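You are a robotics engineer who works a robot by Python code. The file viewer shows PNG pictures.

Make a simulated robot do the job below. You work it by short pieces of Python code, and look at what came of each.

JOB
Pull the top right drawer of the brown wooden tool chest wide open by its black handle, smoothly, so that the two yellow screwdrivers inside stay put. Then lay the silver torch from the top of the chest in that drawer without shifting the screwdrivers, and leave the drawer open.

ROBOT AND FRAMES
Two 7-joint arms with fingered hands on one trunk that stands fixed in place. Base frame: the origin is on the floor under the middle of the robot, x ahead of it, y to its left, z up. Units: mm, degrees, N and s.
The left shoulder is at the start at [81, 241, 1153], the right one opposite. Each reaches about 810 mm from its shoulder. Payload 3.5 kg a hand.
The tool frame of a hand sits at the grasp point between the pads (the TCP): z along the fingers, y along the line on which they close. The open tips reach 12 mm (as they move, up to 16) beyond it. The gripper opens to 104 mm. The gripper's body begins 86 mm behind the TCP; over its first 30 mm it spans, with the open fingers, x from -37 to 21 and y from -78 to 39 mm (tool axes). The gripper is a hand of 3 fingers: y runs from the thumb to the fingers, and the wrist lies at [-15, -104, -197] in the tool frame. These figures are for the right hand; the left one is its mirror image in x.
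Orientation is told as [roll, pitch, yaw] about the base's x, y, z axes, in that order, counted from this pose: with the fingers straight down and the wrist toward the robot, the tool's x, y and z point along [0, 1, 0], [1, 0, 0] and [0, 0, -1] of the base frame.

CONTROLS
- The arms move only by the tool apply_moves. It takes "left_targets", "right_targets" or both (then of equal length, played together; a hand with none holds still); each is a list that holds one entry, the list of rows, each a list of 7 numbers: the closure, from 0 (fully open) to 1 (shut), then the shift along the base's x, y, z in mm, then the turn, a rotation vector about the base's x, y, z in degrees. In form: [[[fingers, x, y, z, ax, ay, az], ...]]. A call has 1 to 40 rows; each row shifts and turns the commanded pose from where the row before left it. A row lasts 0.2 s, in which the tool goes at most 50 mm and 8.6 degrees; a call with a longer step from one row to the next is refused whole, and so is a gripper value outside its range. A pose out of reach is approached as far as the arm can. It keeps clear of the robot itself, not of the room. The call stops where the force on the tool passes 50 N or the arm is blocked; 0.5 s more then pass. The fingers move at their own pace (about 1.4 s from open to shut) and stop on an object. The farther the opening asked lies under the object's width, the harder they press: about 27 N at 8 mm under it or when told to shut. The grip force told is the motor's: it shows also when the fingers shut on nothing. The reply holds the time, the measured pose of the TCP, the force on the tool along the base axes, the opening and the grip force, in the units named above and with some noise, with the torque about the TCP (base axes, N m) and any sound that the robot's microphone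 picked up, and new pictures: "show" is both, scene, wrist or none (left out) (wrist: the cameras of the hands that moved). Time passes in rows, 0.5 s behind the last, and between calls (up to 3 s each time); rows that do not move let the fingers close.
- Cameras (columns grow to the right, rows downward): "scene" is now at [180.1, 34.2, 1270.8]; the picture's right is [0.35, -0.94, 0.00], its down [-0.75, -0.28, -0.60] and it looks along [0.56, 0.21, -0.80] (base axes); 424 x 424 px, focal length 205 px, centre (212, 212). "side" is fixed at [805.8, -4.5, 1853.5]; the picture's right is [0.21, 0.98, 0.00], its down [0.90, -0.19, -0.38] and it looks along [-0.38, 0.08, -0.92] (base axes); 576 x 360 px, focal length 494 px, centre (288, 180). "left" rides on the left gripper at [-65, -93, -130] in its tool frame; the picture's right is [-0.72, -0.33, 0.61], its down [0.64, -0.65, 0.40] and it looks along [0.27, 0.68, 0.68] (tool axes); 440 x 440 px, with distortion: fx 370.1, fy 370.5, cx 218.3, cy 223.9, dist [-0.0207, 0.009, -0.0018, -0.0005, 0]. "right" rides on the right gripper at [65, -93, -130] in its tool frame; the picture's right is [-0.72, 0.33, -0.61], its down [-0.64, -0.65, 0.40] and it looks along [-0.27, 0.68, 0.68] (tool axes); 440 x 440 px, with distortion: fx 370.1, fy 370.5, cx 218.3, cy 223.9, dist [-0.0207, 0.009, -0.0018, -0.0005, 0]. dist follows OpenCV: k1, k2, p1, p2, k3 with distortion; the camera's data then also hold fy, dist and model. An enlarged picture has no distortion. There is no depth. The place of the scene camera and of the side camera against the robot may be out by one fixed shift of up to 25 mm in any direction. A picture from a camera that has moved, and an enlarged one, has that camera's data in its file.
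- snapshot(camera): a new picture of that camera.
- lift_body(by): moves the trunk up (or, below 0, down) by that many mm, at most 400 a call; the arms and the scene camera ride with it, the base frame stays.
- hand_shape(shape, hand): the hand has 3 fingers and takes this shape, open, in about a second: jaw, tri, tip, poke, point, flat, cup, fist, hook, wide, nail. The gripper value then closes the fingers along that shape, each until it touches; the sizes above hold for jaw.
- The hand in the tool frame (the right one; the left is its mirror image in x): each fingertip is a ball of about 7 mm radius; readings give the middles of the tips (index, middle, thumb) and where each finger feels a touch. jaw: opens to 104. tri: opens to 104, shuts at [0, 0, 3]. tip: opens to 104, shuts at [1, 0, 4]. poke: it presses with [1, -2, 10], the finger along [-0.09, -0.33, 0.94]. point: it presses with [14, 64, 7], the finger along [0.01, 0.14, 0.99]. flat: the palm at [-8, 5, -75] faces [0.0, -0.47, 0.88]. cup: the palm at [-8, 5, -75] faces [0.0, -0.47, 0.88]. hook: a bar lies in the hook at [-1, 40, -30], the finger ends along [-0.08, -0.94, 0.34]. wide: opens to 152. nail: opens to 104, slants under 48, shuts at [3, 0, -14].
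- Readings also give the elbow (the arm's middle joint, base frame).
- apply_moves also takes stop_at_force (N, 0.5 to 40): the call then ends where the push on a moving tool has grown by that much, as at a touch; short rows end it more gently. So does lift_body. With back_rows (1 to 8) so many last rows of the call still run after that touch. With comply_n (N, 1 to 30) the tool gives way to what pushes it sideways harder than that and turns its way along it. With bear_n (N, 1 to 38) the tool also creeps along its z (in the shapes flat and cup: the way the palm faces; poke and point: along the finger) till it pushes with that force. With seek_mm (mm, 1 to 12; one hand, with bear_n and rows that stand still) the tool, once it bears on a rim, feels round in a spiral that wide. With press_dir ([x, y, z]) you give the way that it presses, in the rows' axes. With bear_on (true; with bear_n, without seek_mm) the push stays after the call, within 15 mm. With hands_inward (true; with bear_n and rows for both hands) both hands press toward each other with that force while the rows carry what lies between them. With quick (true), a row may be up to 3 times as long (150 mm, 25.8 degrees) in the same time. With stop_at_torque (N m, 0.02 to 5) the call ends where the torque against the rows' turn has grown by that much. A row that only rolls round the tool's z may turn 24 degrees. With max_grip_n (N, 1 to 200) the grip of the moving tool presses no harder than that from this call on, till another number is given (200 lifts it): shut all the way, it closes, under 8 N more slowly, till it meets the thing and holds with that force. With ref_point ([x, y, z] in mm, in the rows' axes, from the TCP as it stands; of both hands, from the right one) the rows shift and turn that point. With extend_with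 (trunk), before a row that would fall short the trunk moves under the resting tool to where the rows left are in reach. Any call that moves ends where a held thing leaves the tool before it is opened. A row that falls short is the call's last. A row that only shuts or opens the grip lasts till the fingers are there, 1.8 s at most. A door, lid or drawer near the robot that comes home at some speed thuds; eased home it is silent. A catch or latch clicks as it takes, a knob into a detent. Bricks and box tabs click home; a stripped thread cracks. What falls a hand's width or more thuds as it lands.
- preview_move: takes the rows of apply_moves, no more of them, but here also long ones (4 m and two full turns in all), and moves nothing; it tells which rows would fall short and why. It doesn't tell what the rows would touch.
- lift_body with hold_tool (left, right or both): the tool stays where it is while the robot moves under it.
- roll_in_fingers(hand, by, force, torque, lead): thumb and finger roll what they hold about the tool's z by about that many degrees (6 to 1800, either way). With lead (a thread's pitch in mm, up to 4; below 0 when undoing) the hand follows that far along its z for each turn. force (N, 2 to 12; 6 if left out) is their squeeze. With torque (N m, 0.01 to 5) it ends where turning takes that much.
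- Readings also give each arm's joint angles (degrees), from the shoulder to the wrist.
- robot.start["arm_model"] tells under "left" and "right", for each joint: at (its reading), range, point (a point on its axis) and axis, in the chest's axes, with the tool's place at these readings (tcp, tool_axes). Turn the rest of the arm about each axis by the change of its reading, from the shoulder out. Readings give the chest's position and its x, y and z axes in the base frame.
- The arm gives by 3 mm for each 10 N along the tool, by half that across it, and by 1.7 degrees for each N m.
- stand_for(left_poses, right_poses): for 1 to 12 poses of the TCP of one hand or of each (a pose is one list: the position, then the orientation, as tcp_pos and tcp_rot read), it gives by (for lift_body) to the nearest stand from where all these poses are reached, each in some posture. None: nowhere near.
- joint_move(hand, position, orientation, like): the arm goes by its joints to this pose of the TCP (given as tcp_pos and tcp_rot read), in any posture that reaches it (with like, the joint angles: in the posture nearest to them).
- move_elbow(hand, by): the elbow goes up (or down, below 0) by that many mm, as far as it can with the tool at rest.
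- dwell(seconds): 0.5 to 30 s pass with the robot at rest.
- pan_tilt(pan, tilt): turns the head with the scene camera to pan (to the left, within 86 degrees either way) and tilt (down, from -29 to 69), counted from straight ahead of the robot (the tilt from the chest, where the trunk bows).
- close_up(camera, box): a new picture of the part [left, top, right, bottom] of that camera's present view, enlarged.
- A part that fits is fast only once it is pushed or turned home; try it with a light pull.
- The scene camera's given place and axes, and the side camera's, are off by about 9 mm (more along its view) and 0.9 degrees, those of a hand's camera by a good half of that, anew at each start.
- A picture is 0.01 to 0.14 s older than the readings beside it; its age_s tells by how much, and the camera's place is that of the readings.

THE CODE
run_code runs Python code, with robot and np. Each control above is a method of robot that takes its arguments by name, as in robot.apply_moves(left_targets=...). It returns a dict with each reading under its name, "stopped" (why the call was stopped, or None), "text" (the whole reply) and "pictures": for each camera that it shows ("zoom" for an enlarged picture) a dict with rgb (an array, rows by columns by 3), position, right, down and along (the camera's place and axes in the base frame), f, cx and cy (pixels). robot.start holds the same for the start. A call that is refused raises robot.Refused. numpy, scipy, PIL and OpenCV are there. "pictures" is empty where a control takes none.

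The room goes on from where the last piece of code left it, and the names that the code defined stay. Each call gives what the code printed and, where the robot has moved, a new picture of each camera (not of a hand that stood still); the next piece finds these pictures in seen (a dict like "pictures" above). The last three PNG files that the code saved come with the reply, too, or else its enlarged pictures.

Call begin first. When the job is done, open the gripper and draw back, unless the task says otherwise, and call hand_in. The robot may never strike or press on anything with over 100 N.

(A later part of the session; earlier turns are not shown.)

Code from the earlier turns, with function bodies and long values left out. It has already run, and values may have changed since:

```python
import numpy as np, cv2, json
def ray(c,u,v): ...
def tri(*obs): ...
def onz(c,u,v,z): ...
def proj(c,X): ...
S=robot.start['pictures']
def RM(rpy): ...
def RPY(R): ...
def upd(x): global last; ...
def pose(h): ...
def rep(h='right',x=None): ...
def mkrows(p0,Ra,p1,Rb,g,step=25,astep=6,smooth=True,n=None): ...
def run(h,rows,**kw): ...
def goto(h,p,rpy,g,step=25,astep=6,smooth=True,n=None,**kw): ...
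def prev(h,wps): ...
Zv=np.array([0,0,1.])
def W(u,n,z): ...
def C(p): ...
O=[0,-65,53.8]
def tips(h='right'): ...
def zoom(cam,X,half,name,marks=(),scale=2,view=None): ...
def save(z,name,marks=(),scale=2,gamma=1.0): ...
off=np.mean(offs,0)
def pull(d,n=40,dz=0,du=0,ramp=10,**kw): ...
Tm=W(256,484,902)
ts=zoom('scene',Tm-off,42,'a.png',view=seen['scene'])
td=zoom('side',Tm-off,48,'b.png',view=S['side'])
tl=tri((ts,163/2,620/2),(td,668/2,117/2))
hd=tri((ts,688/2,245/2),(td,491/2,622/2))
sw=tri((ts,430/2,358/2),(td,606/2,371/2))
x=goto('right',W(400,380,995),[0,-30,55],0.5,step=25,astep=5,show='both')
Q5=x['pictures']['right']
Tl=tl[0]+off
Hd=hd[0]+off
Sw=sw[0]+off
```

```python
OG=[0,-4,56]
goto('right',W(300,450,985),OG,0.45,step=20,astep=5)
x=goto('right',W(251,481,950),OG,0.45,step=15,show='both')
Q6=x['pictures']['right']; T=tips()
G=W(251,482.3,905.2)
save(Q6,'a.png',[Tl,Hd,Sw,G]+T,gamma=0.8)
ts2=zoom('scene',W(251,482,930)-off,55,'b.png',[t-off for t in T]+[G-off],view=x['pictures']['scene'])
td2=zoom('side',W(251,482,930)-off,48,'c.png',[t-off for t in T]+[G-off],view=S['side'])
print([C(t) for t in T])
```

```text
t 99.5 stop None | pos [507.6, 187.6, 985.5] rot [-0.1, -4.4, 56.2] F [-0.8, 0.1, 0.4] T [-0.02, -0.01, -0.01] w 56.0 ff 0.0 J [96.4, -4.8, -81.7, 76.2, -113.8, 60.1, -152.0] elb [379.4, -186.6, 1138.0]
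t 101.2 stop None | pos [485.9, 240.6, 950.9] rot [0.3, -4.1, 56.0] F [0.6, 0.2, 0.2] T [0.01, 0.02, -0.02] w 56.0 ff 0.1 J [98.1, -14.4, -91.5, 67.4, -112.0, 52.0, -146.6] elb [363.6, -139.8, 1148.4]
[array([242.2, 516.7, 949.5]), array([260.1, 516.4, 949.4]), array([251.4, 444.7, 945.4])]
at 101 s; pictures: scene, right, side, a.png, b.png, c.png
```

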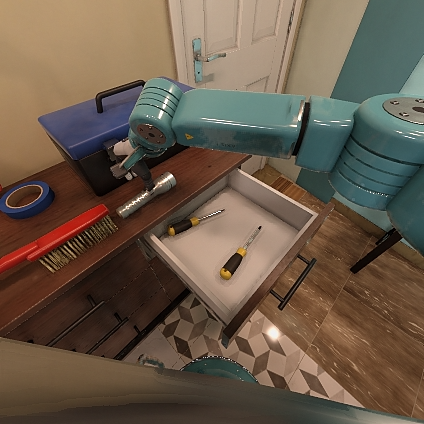

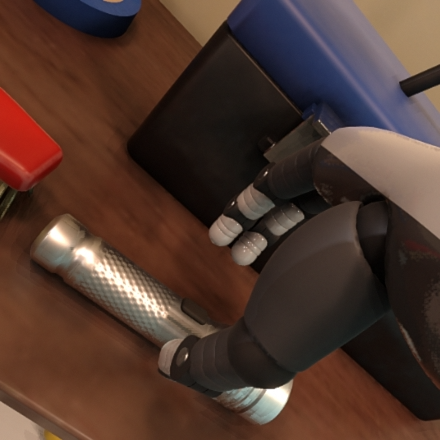

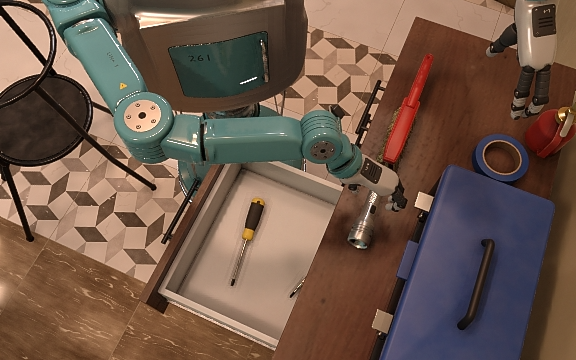

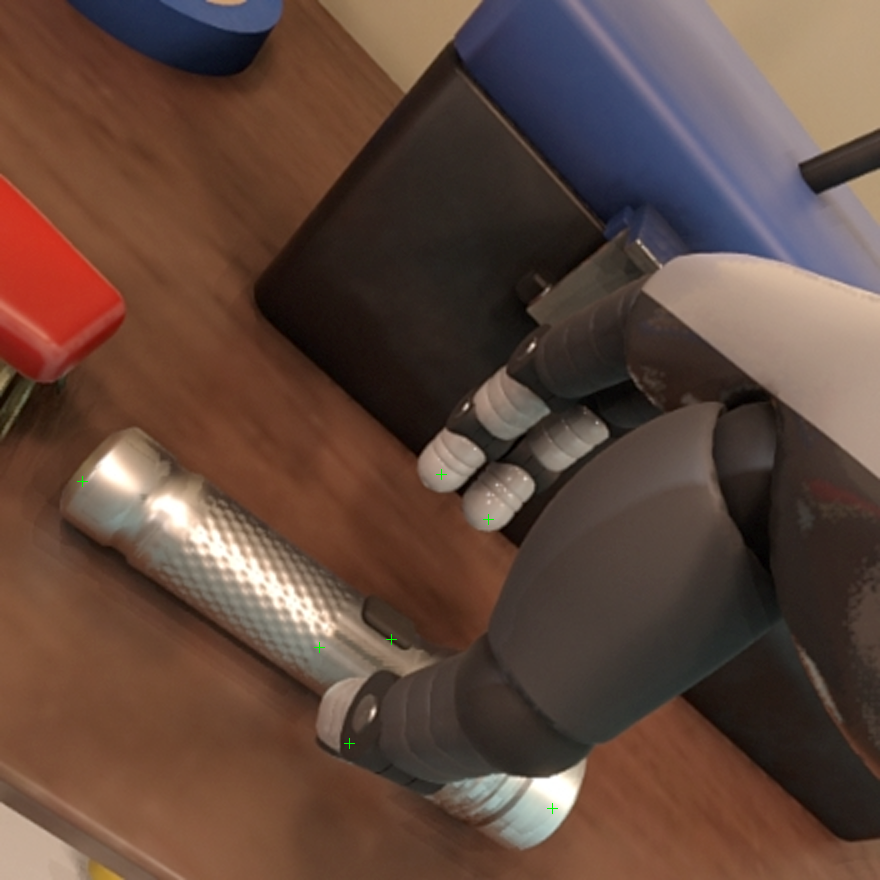

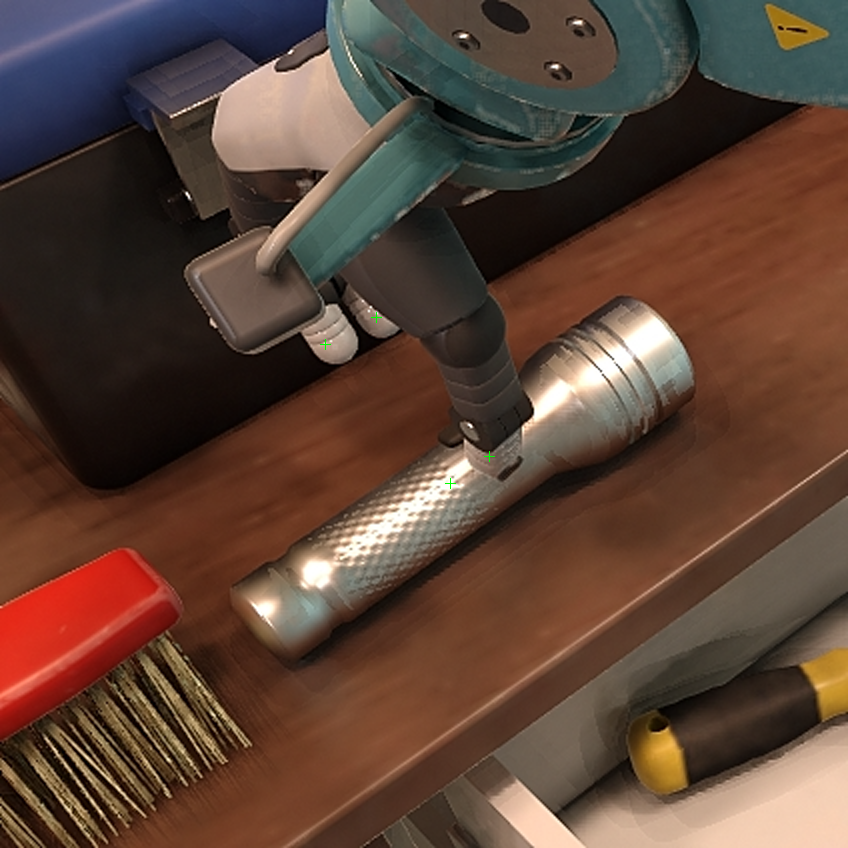

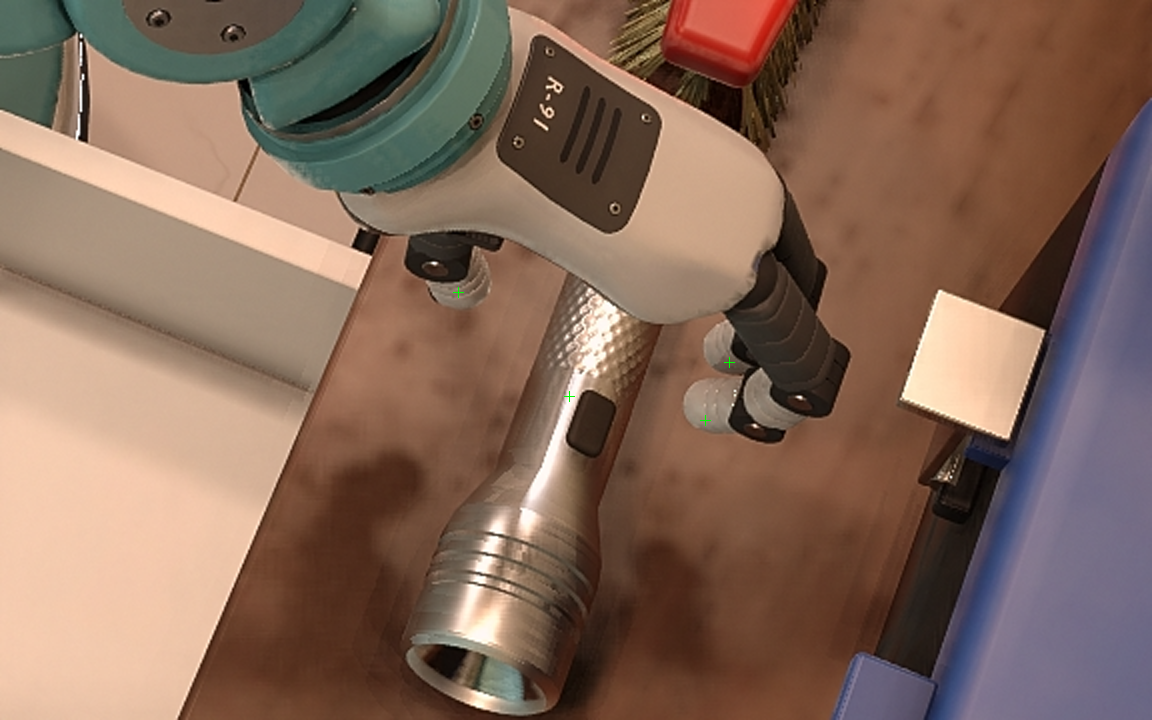

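```python
G=W(251,484,905.2)
x=goto('right',G,OG,0.48,step=5,stop_at_force=4,show='both')
T=tips(); print([C(t) for t in T])
save(x['pictures']['right'],'a.png',[Tl,Hd,Sw,G]+T,gamma=0.8)
ts2=zoom('scene',W(251,482,915)-off,45,'b.png',[t-off for t in T]+[G-off],view=x['pictures']['scene'])
td2=zoom('side',W(251,482,915)-off,48,'c.png',[t-off for t in T]+[G-off],view=S['side'])
```

```text
t 104.2 stop None | pos [488.7, 242.4, 905.0] rot [-0.1, -3.8, 56.1] F [1.2, 0.4, 0.3] T [-0.03, -0.07, -0.01] w 54.4 ff 0.0 J [93.6, -15.7, -95.2, 64.2, -115.0, 48.1, -146.7] elb [362.6, -132.5, 1121.5]
[array([243.4, 519.8, 903.4]), array([261.3, 519.6, 903.4]), array([252.4, 449.7, 899.7])]
at 104 s; pictures: scene, right, side, a.png, b.png, c.png
```

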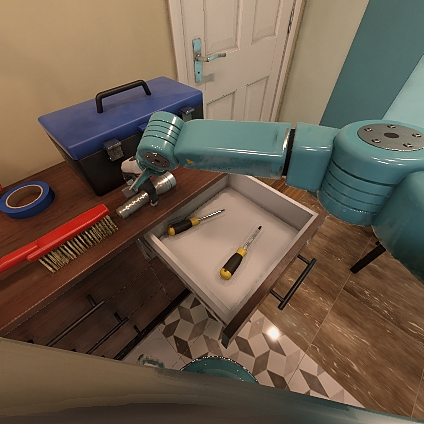

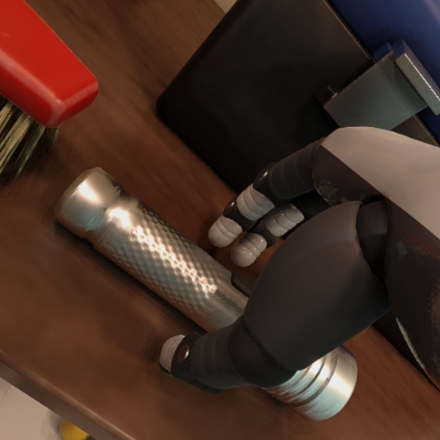

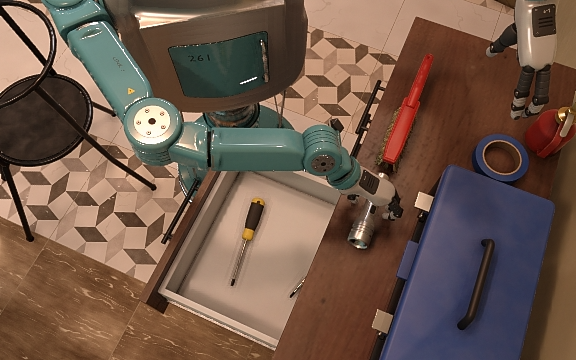

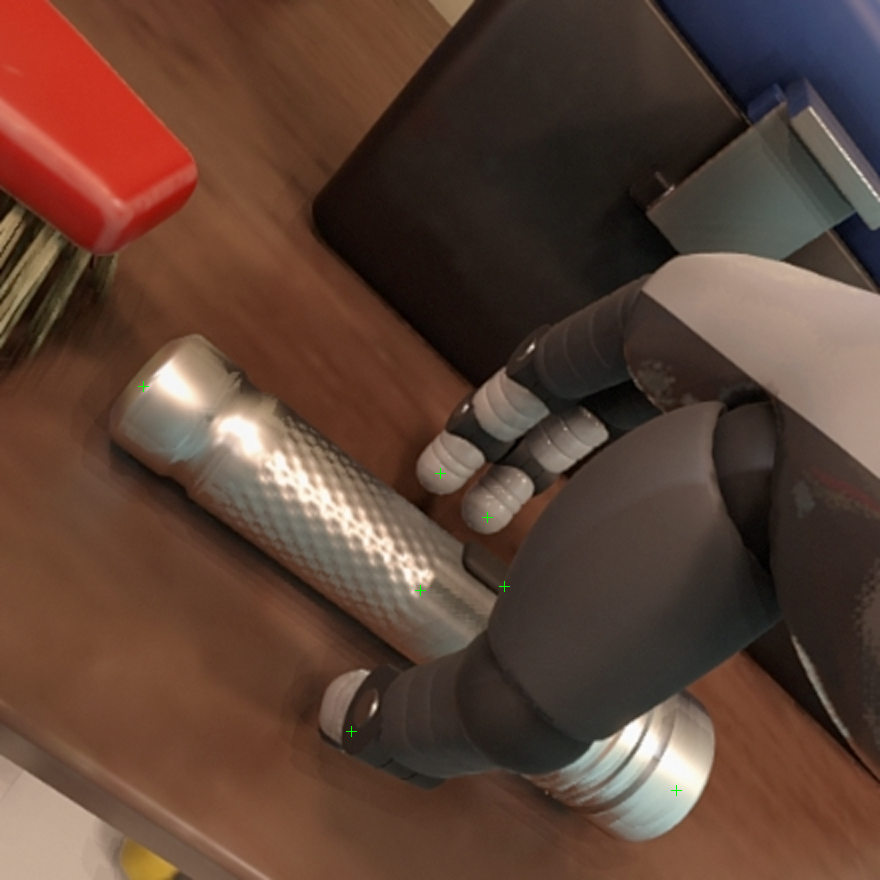

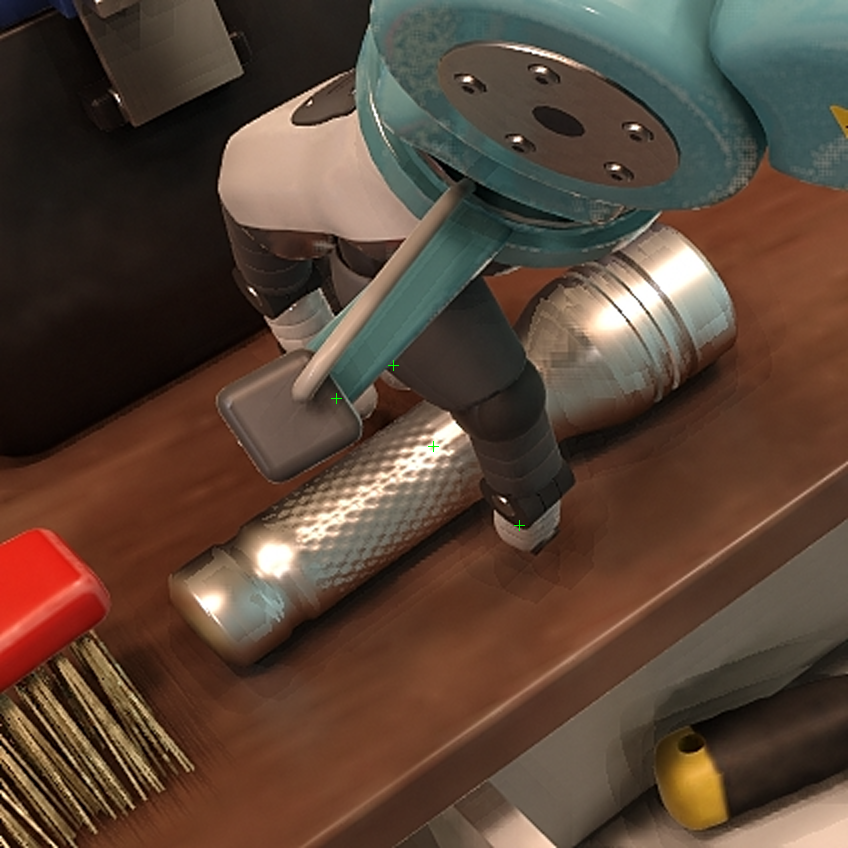

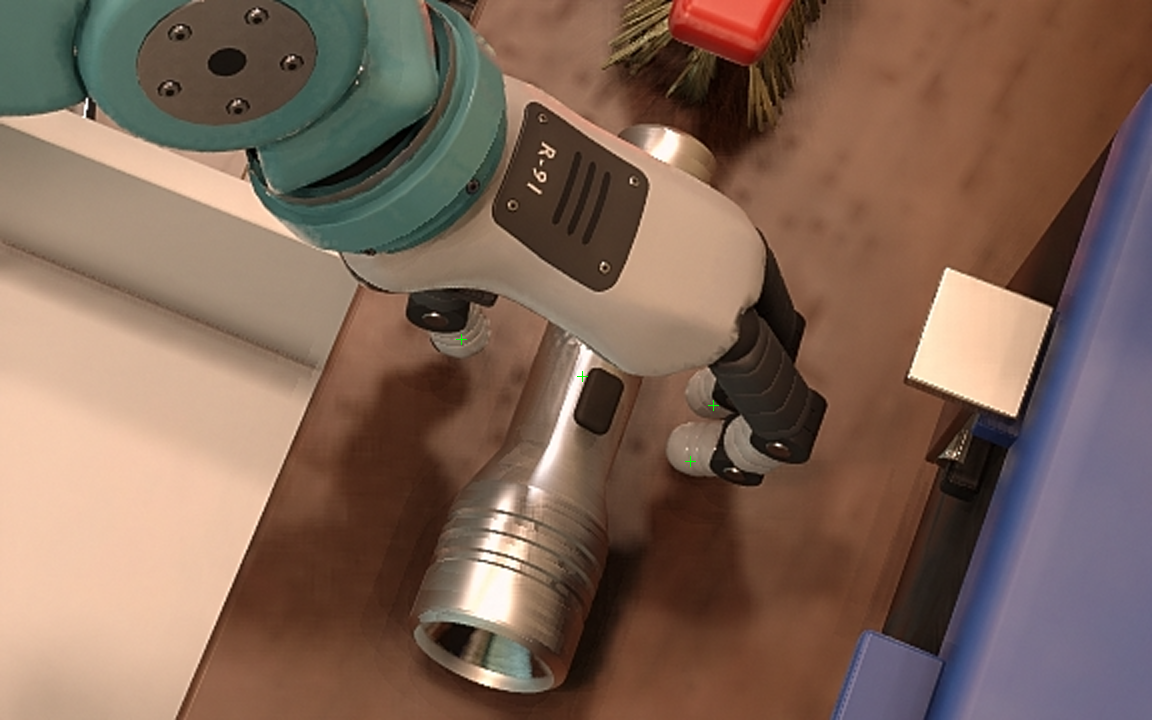

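```python
F0=upd(robot.dwell(seconds=1))['right_force']; print('empty',F0)
rows=[[g,0,0,0,0,0,0] for g in [0.54,0.6,0.64,0.68,0.71,0.74,0.77,0.8,0.83,0.83,0.83]]
x=run('right',rows); print(x['right_fingertips'],x.get('right_touch'))
GC=0.83
pg,Rg=pose('right')
x=run('right',mkrows(np.zeros(3),Rg,15*Zv,Rg,GC,n=8)+[[GC,0,0,0,0,0,0]]*4,show='both'); print(x['right_fingertips'],x.get('right_touch'),x.get('right_mean force'))
Q7=x['pictures']['right']; p,_=pose('right')
save(Q7,'a.png',[q+p-pg for q in (Tl,Hd,Sw,G)],gamma=0.8)
ts2=zoom('scene',W(251,482,915)-off,45,'b.png',[q+p-pg-off for q in (Tl,Hd,Sw,G)],view=x['pictures']['scene'])
td2=zoom('side',W(251,482,915)-off,48,'c.png',[q+p-pg-off for q in (Tl,Hd,Sw,G)],view=S['side'])
```

```text
empty [-0.3, -0.6, -0.3]
t 108.6 stop None | pos [488.5, 242.1, 904.9] rot [-0.1, -3.9, 56.0] F [0.6, 1.5, 3.2] T [0.0, 0.01, -0.05] w 23.9 ff 21.5 J [93.6, -15.8, -95.2, 64.1, -115.0, 48.1, -146.6] elb [360.5, -129.7, 1125.8]
[[5.6, 18.5, 3.7], [-10.4, 19.8, 3.1], [-0.2, -16.7, 1.6]] [[5.4, 15.3, 5.2], [-11.0, 14.9, 3.4], [0.4, -12.9, 3.7]]
t 111.5 stop None | pos [488.2, 242.3, 919.1] rot [-0.1, -3.7, 55.9] F [-0.4, -0.2, -2.6] T [0.03, -0.04, -0.03] w 21.3 ff 13.2 J [95.1, -15.5, -94.2, 64.9, -113.8, 49.3, -146.7] elb [361.9, -132.1, 1130.8]
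[[7.0, 17.5, 4.2], [-11.4, 17.9, 3.5], [0.6, -18.5, 2.9]] [[7.2, 13.5, 4.7], [-10.9, 13.2, 4.8], [1.0, -14.1, 4.8]] [-0.07, -0.36, -2.0]
at 112 s; pictures: scene, right, side, a.png, b.png, c.png
```

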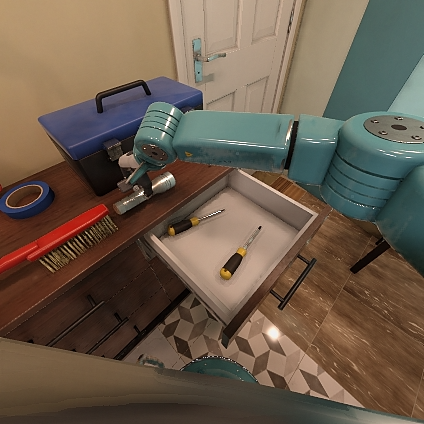

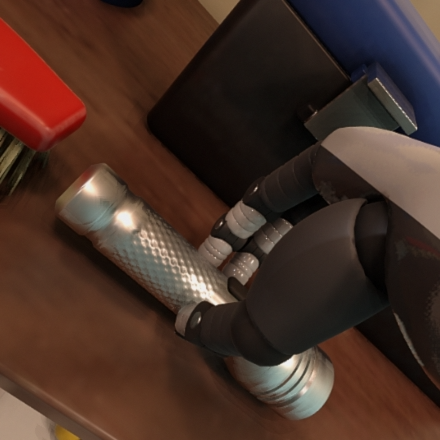

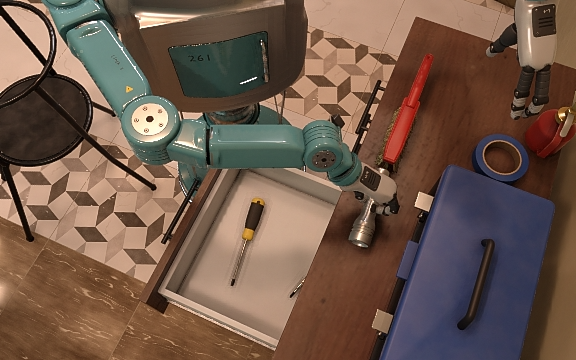

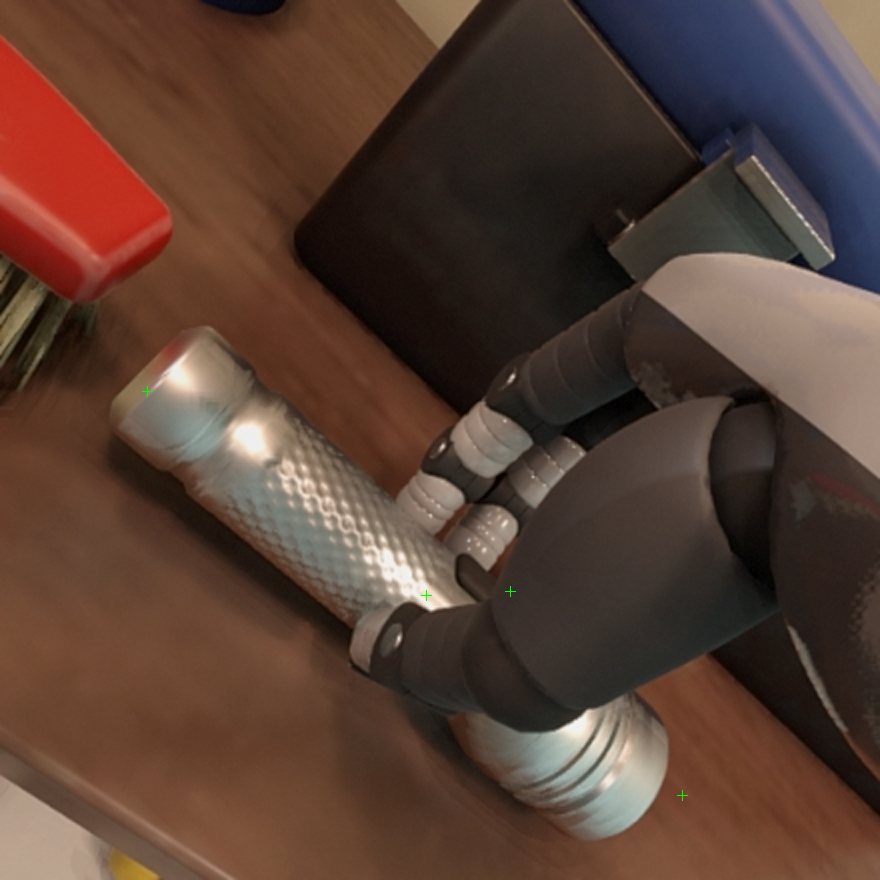

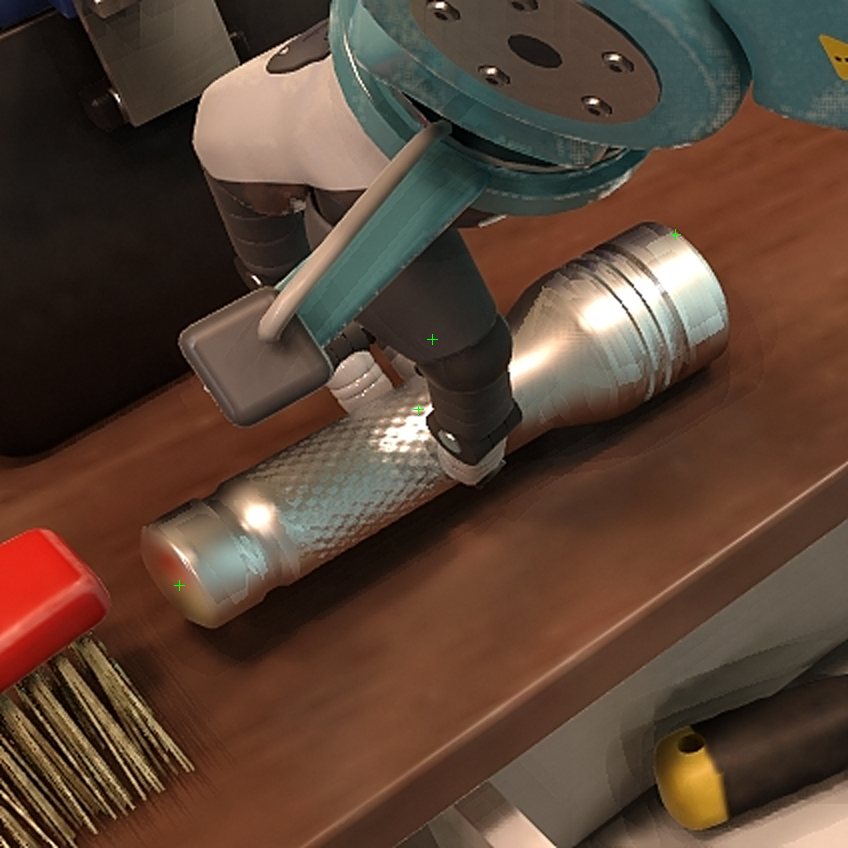

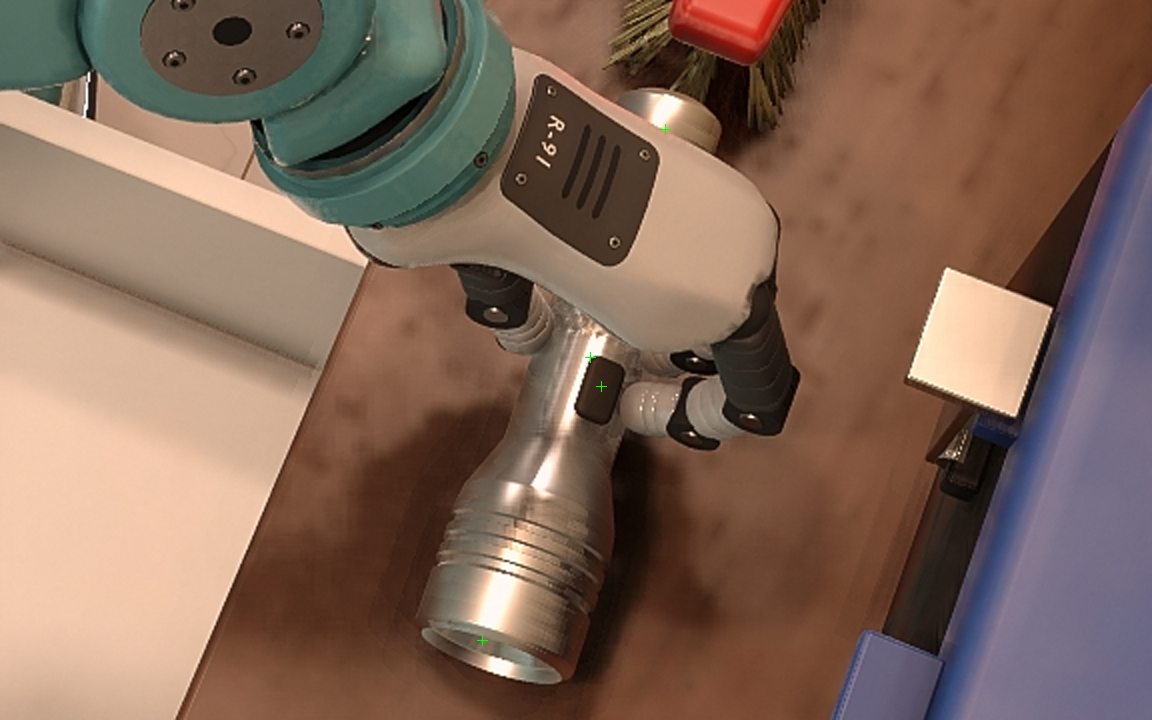

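```python
p,R=pose('right')
x=goto('right',pg+np.array([0,0,0.0]),None,GC,n=12,stop_at_force=6)
print(x['right_fingertips'],x.get('right_touch'))
rows=[[g,0,0,0,0,0,0] for g in [0.8,0.77,0.74,0.71,0.68,0.65,0.6,0.55,0.5,0.5]]
x=run('right',rows,show='both')
T=tips(); print([C(t) for t in T])
save(x['pictures']['right'],'a.png',[Tl,Hd,Sw,G]+T,gamma=0.8)
ts2=zoom('scene',W(251,482,915)-off,45,'b.png',[t-off for t in T+[Tl,Hd,Sw]],view=x['pictures']['scene'])
td2=zoom('side',W(251,482,915)-off,48,'c.png',[t-off for t in T+[Tl,Hd,Sw]],view=S['side'])
```

```text
t 114.5 stop stopped in row 12 (right hand): the force on the tool changed by as much as was asked; the commanded pose now lies on the row's line, as far along as the tool got | pos [489.9, 241.8, 908.8] rot [-0.2, -3.7, 55.9] F [1.1, 0.9, 0.3] T [-0.02, -0.04, 0.01] w 20.9 ff 10.8 J [94.2, -15.5, -95.0, 64.5, -114.6, 48.4, -146.6] elb [361.2, -129.9, 1125.6]
[[6.8, 17.7, 3.2], [-11.0, 19.2, 4.4], [0.6, -18.5, 2.9]] [[4.8, 13.4, 5.3], [-11.7, 13.9, 4.7], [0.0, -13.1, 5.0]]
t 117.6 stop None | pos [489.9, 241.7, 908.7] rot [-0.1, -3.7, 55.9] F [0.2, 0.6, 0.8] T [-0.01, 0.02, 0.01] w 51.2 ff 0.0 J [94.2, -15.5, -95.0, 64.5, -114.5, 48.4, -146.6] elb [361.2, -129.9, 1125.6]
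[array([244.8, 518.1, 907. ]), array([261.9, 518.3, 907.1]), array([253.1, 451.1, 903.3])]
at 118 s; pictures: scene, right, side, a.png, b.png, c.png
```

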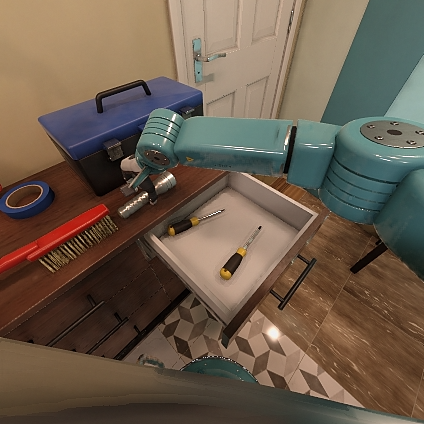

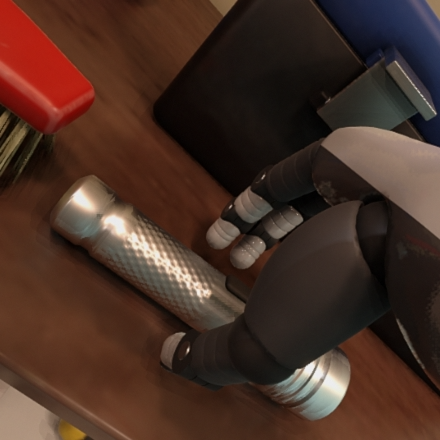

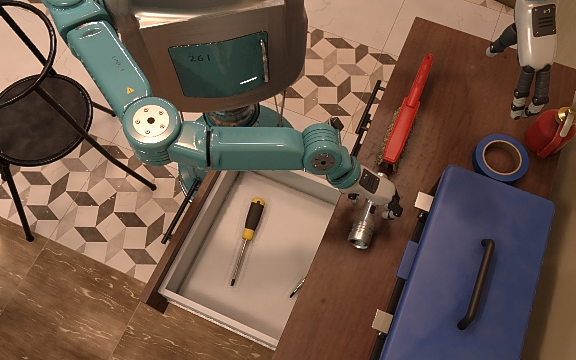

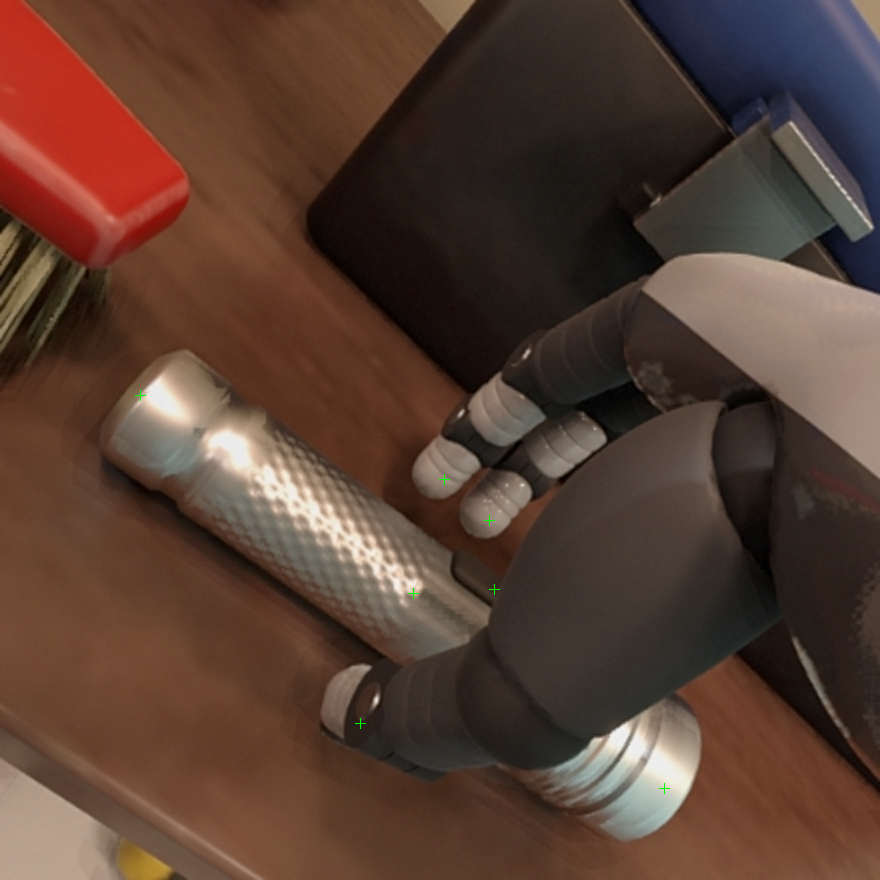

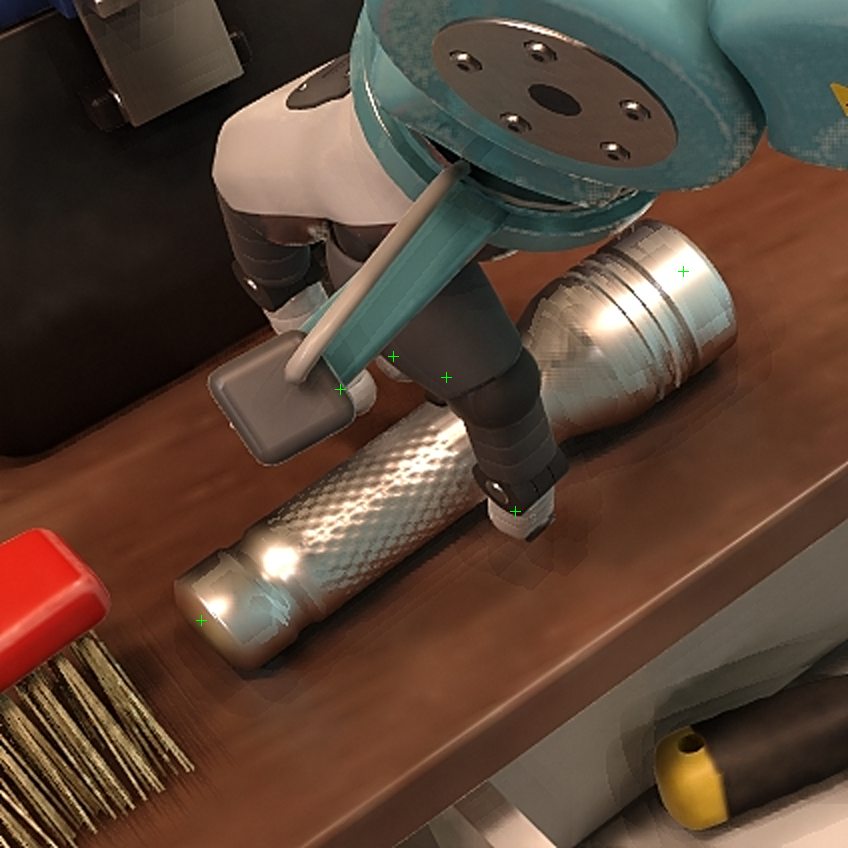

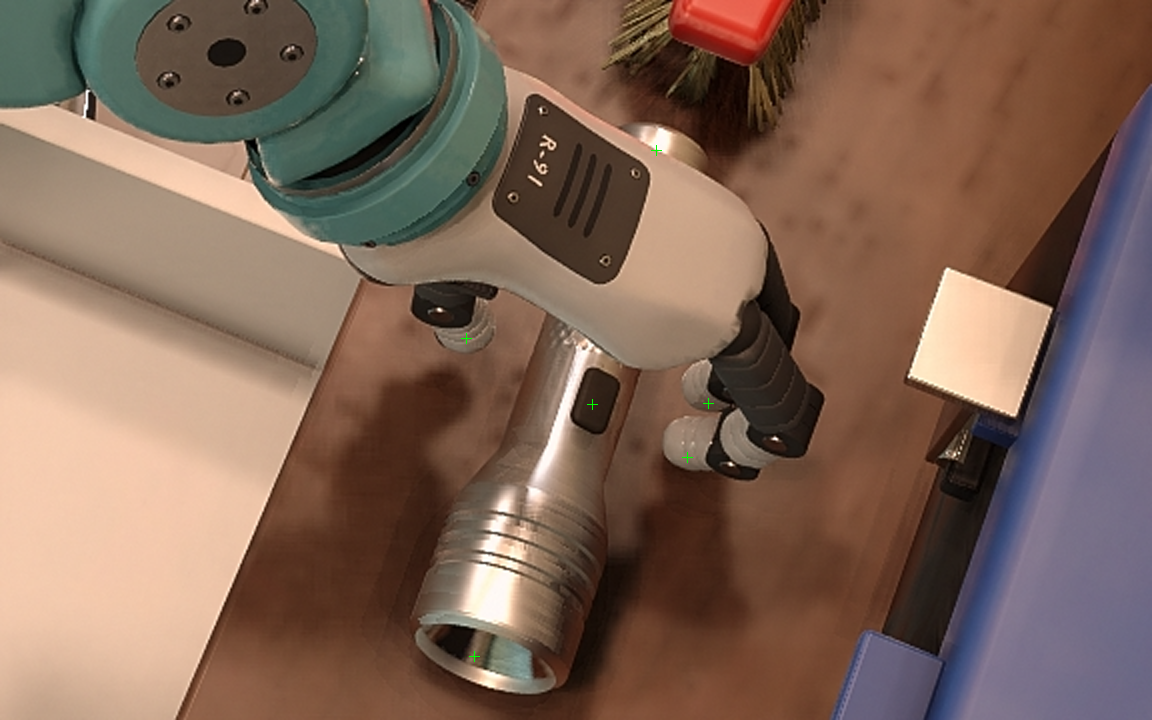

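```python
OG=[0,-1,56.3]
goto('right',W(263,484.5,908),OG,0.48,step=4,astep=1.5)
x=goto('right',W(263,484.5,884),OG,0.48,step=1.5,smooth=False,stop_at_force=2.5,show='both')
T=tips(); print([C(t) for t in T],x.get('right_touch'))
save(x['pictures']['right'],'a.png',[Tl,Hd,Sw,G]+T,gamma=0.8)
ts2=zoom('scene',W(251,482,915)-off,45,'b.png',[t-off for t in T+[Tl,Hd,Sw]],view=x['pictures']['scene'])
td2=zoom('side',W(251,482,915)-off,48,'c.png',[t-off for t in T+[Tl,Hd,Sw]],view=S['side'])
```

```text
t 118.8 stop None | pos [498.3, 236.6, 908.8] rot [0.1, -1.2, 56.0] F [-1.0, 0.1, 0.6] T [0.02, -0.02, 0.0] w 53.2 ff 0.0 J [94.2, -16.5, -94.2, 60.4, -110.1, 50.0, -152.0] elb [360.0, -128.0, 1128.9]
t 121.8 stop stopped in row 12 (right hand): the force on the tool changed by as much as was asked; the commanded pose now lies on the row's line, as far along as the tool got | pos [496.8, 235.9, 892.7] rot [-0.2, -1.1, 56.2] F [-0.5, 0.1, 1.4] T [-0.01, 0.01, 0.03] w 53.0 ff 0.1 J [92.7, -17.0, -95.4, 59.2, -110.8, 48.7, -152.5] elb [357.0, -122.5, 1121.4]
[array([254.3, 518. , 889.1]), array([270.9, 518. , 888.7]), array([261.6, 448.9, 888.3])] [None, None, [4.3, -38.6, 12.5]]
at 122 s; pictures: scene, right, side, a.png, b.png, c.png
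```

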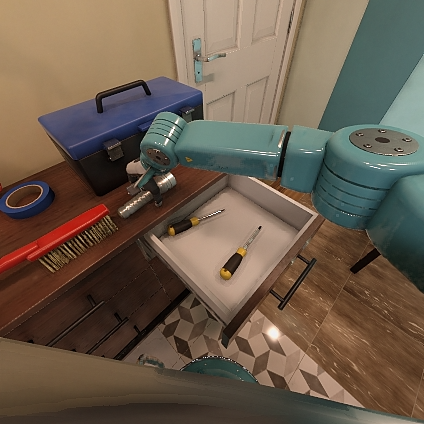

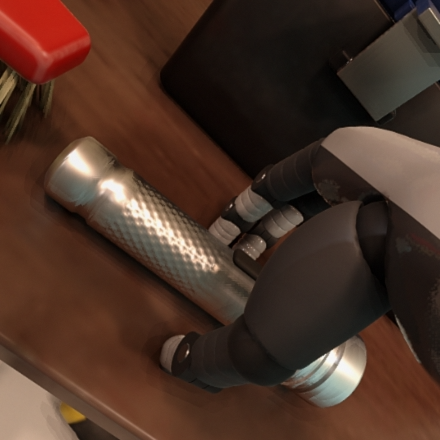

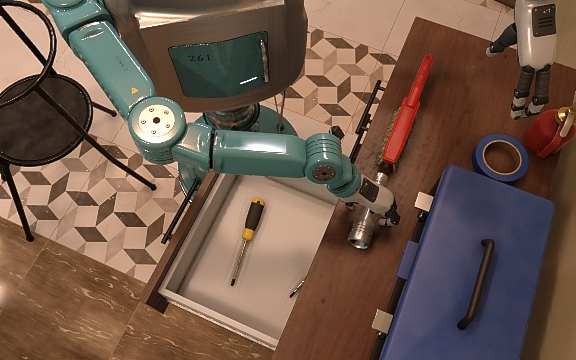

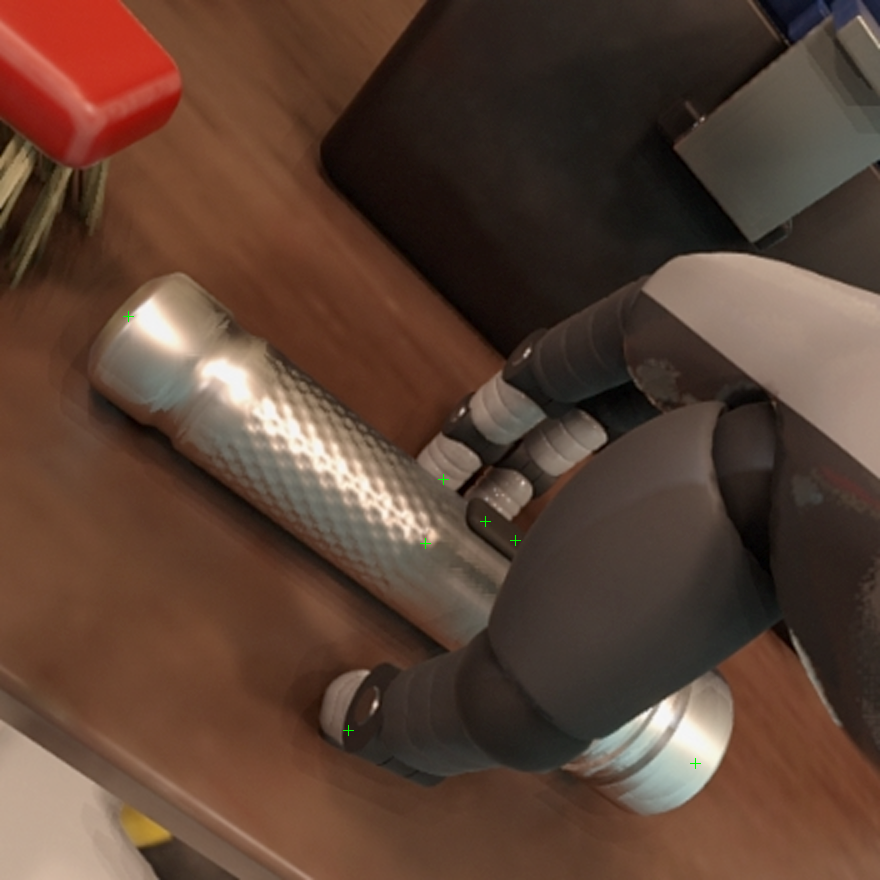

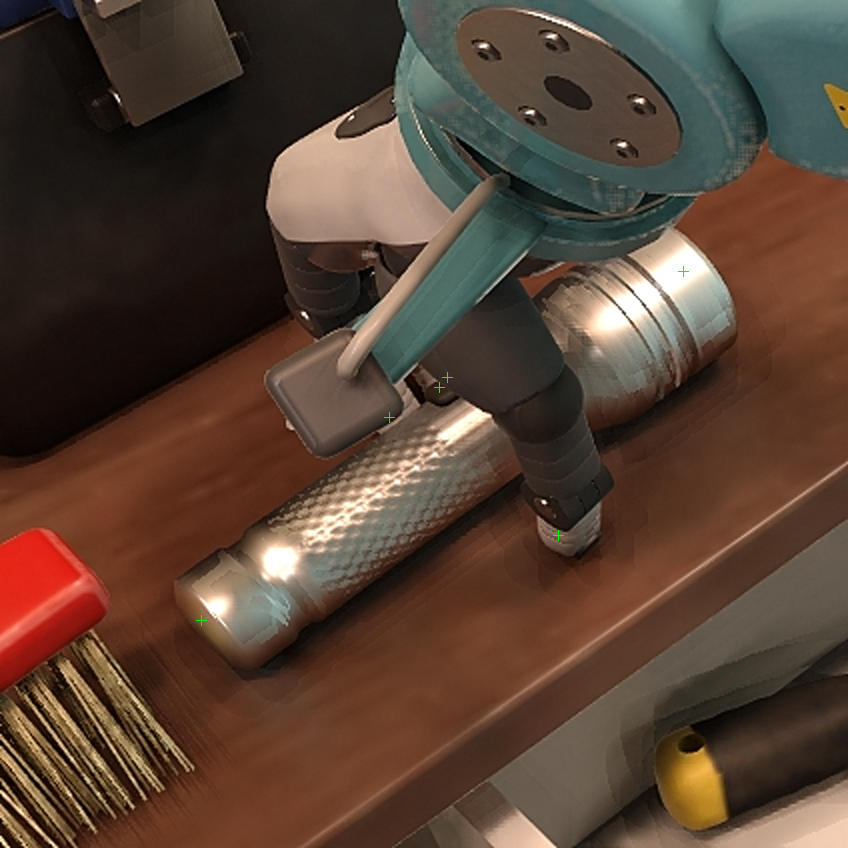

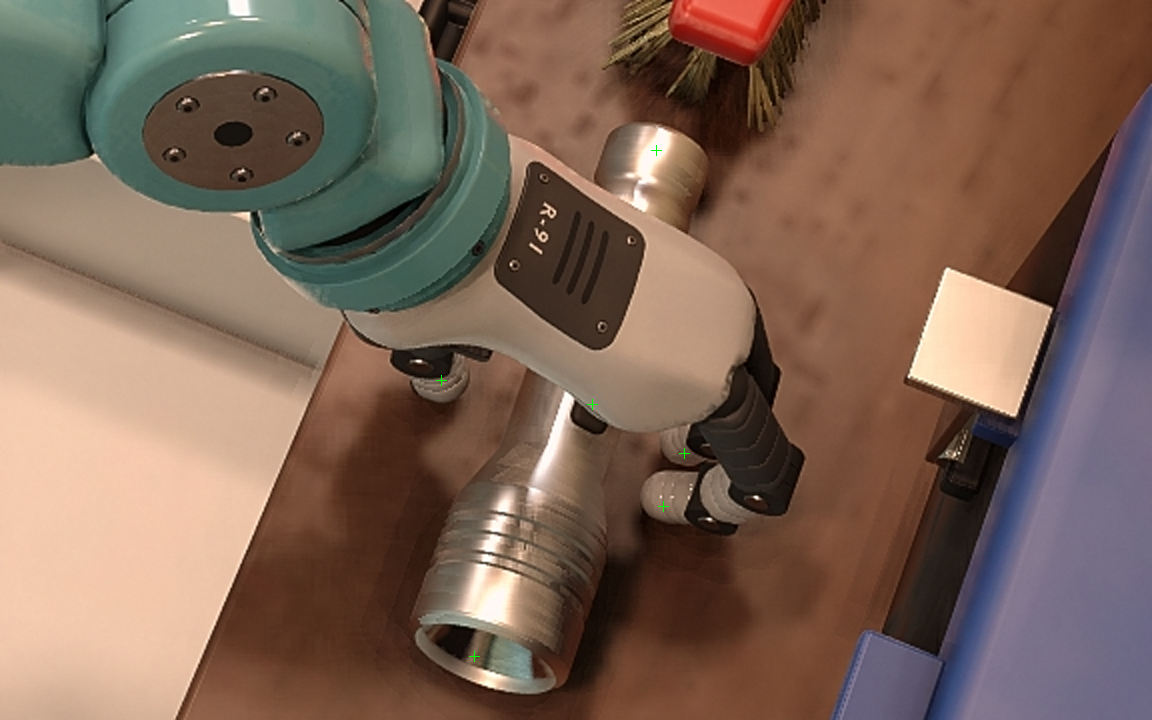

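```python
x=goto('right',W(264,485,898.5),OG,0.48,n=4)
rows=[[g,0,0,0,0,0,0] for g in [0.54,0.6,0.64,0.68,0.71,0.74,0.77,0.8,0.83,0.86,0.86,0.86]]
x=run('right',rows); print(x['right_fingertips'],x.get('right_touch'),x.get('right_mean force'))
GC=0.86
pg,Rg=pose('right')
x=run('right',mkrows(np.zeros(3),Rg,15*Zv,Rg,GC,n=8)+[[GC,0,0,0,0,0,0]]*5,show='both'); print(x['right_fingertips'],x.get('right_touch'),x.get('right_mean force'))
Q7=x['pictures']['right']; p,_=pose('right')
save(Q7,'a.png',[q+p-pg for q in (Tl,Hd,Sw,G)],gamma=0.8)
ts2=zoom('scene',W(251,482,915)-off,45,'b.png',[q+p-pg-off for q in (Tl,Hd,Sw,G)],view=x['pictures']['scene'])
td2=zoom('side',W(251,482,915)-off,48,'c.png',[q+p-pg-off for q in (Tl,Hd,Sw,G)],view=S['side'])
```

```text
t 122.9 stop None | pos [500.0, 233.2, 898.1] rot [0.2, -0.8, 56.8] F [1.1, -0.3, 0.5] T [0.03, -0.02, 0.02] w 53.0 ff 0.0 J [93.1, -16.9, -94.5, 58.4, -109.0, 49.3, -154.7] elb [361.0, -127.4, 1122.0]
t 126.1 stop None | pos [500.2, 233.0, 898.0] rot [0.2, -0.7, 56.7] F [-0.6, -0.5, 0.1] T [0.01, 0.0, 0.03] w 24.2 ff 27.4 J [93.1, -16.9, -94.5, 58.4, -109.0, 49.2, -154.7] elb [356.8, -128.2, 1123.9]
[[4.6, 19.4, 3.0], [-11.3, 19.8, 3.3], [0.4, -17.2, 2.3]] [[5.4, 14.6, 1.7], [-11.2, 15.9, 1.0], [0.1, -11.4, 1.4]] [-0.14, -0.12, -0.12]
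t 128.8 stop None | pos [500.2, 234.6, 913.3] rot [0.2, -0.9, 56.7] F [-0.1, -0.2, -2.5] T [-0.02, -0.01, 0.02] w 24.2 ff 27.6 J [94.7, -16.7, -93.5, 59.1, -108.0, 50.6, -154.7] elb [358.7, -125.7, 1129.9]
[[4.6, 19.4, 3.0], [-11.3, 19.8, 3.3], [0.4, -17.2, 2.3]] [[5.0, 16.3, 2.2], [-11.0, 15.5, 1.0], [0.3, -11.2, 0.5]] [-0.17, 0.18, -2.01]
at 129 s; pictures: scene, right, side, a.png, b.png, c.png
```

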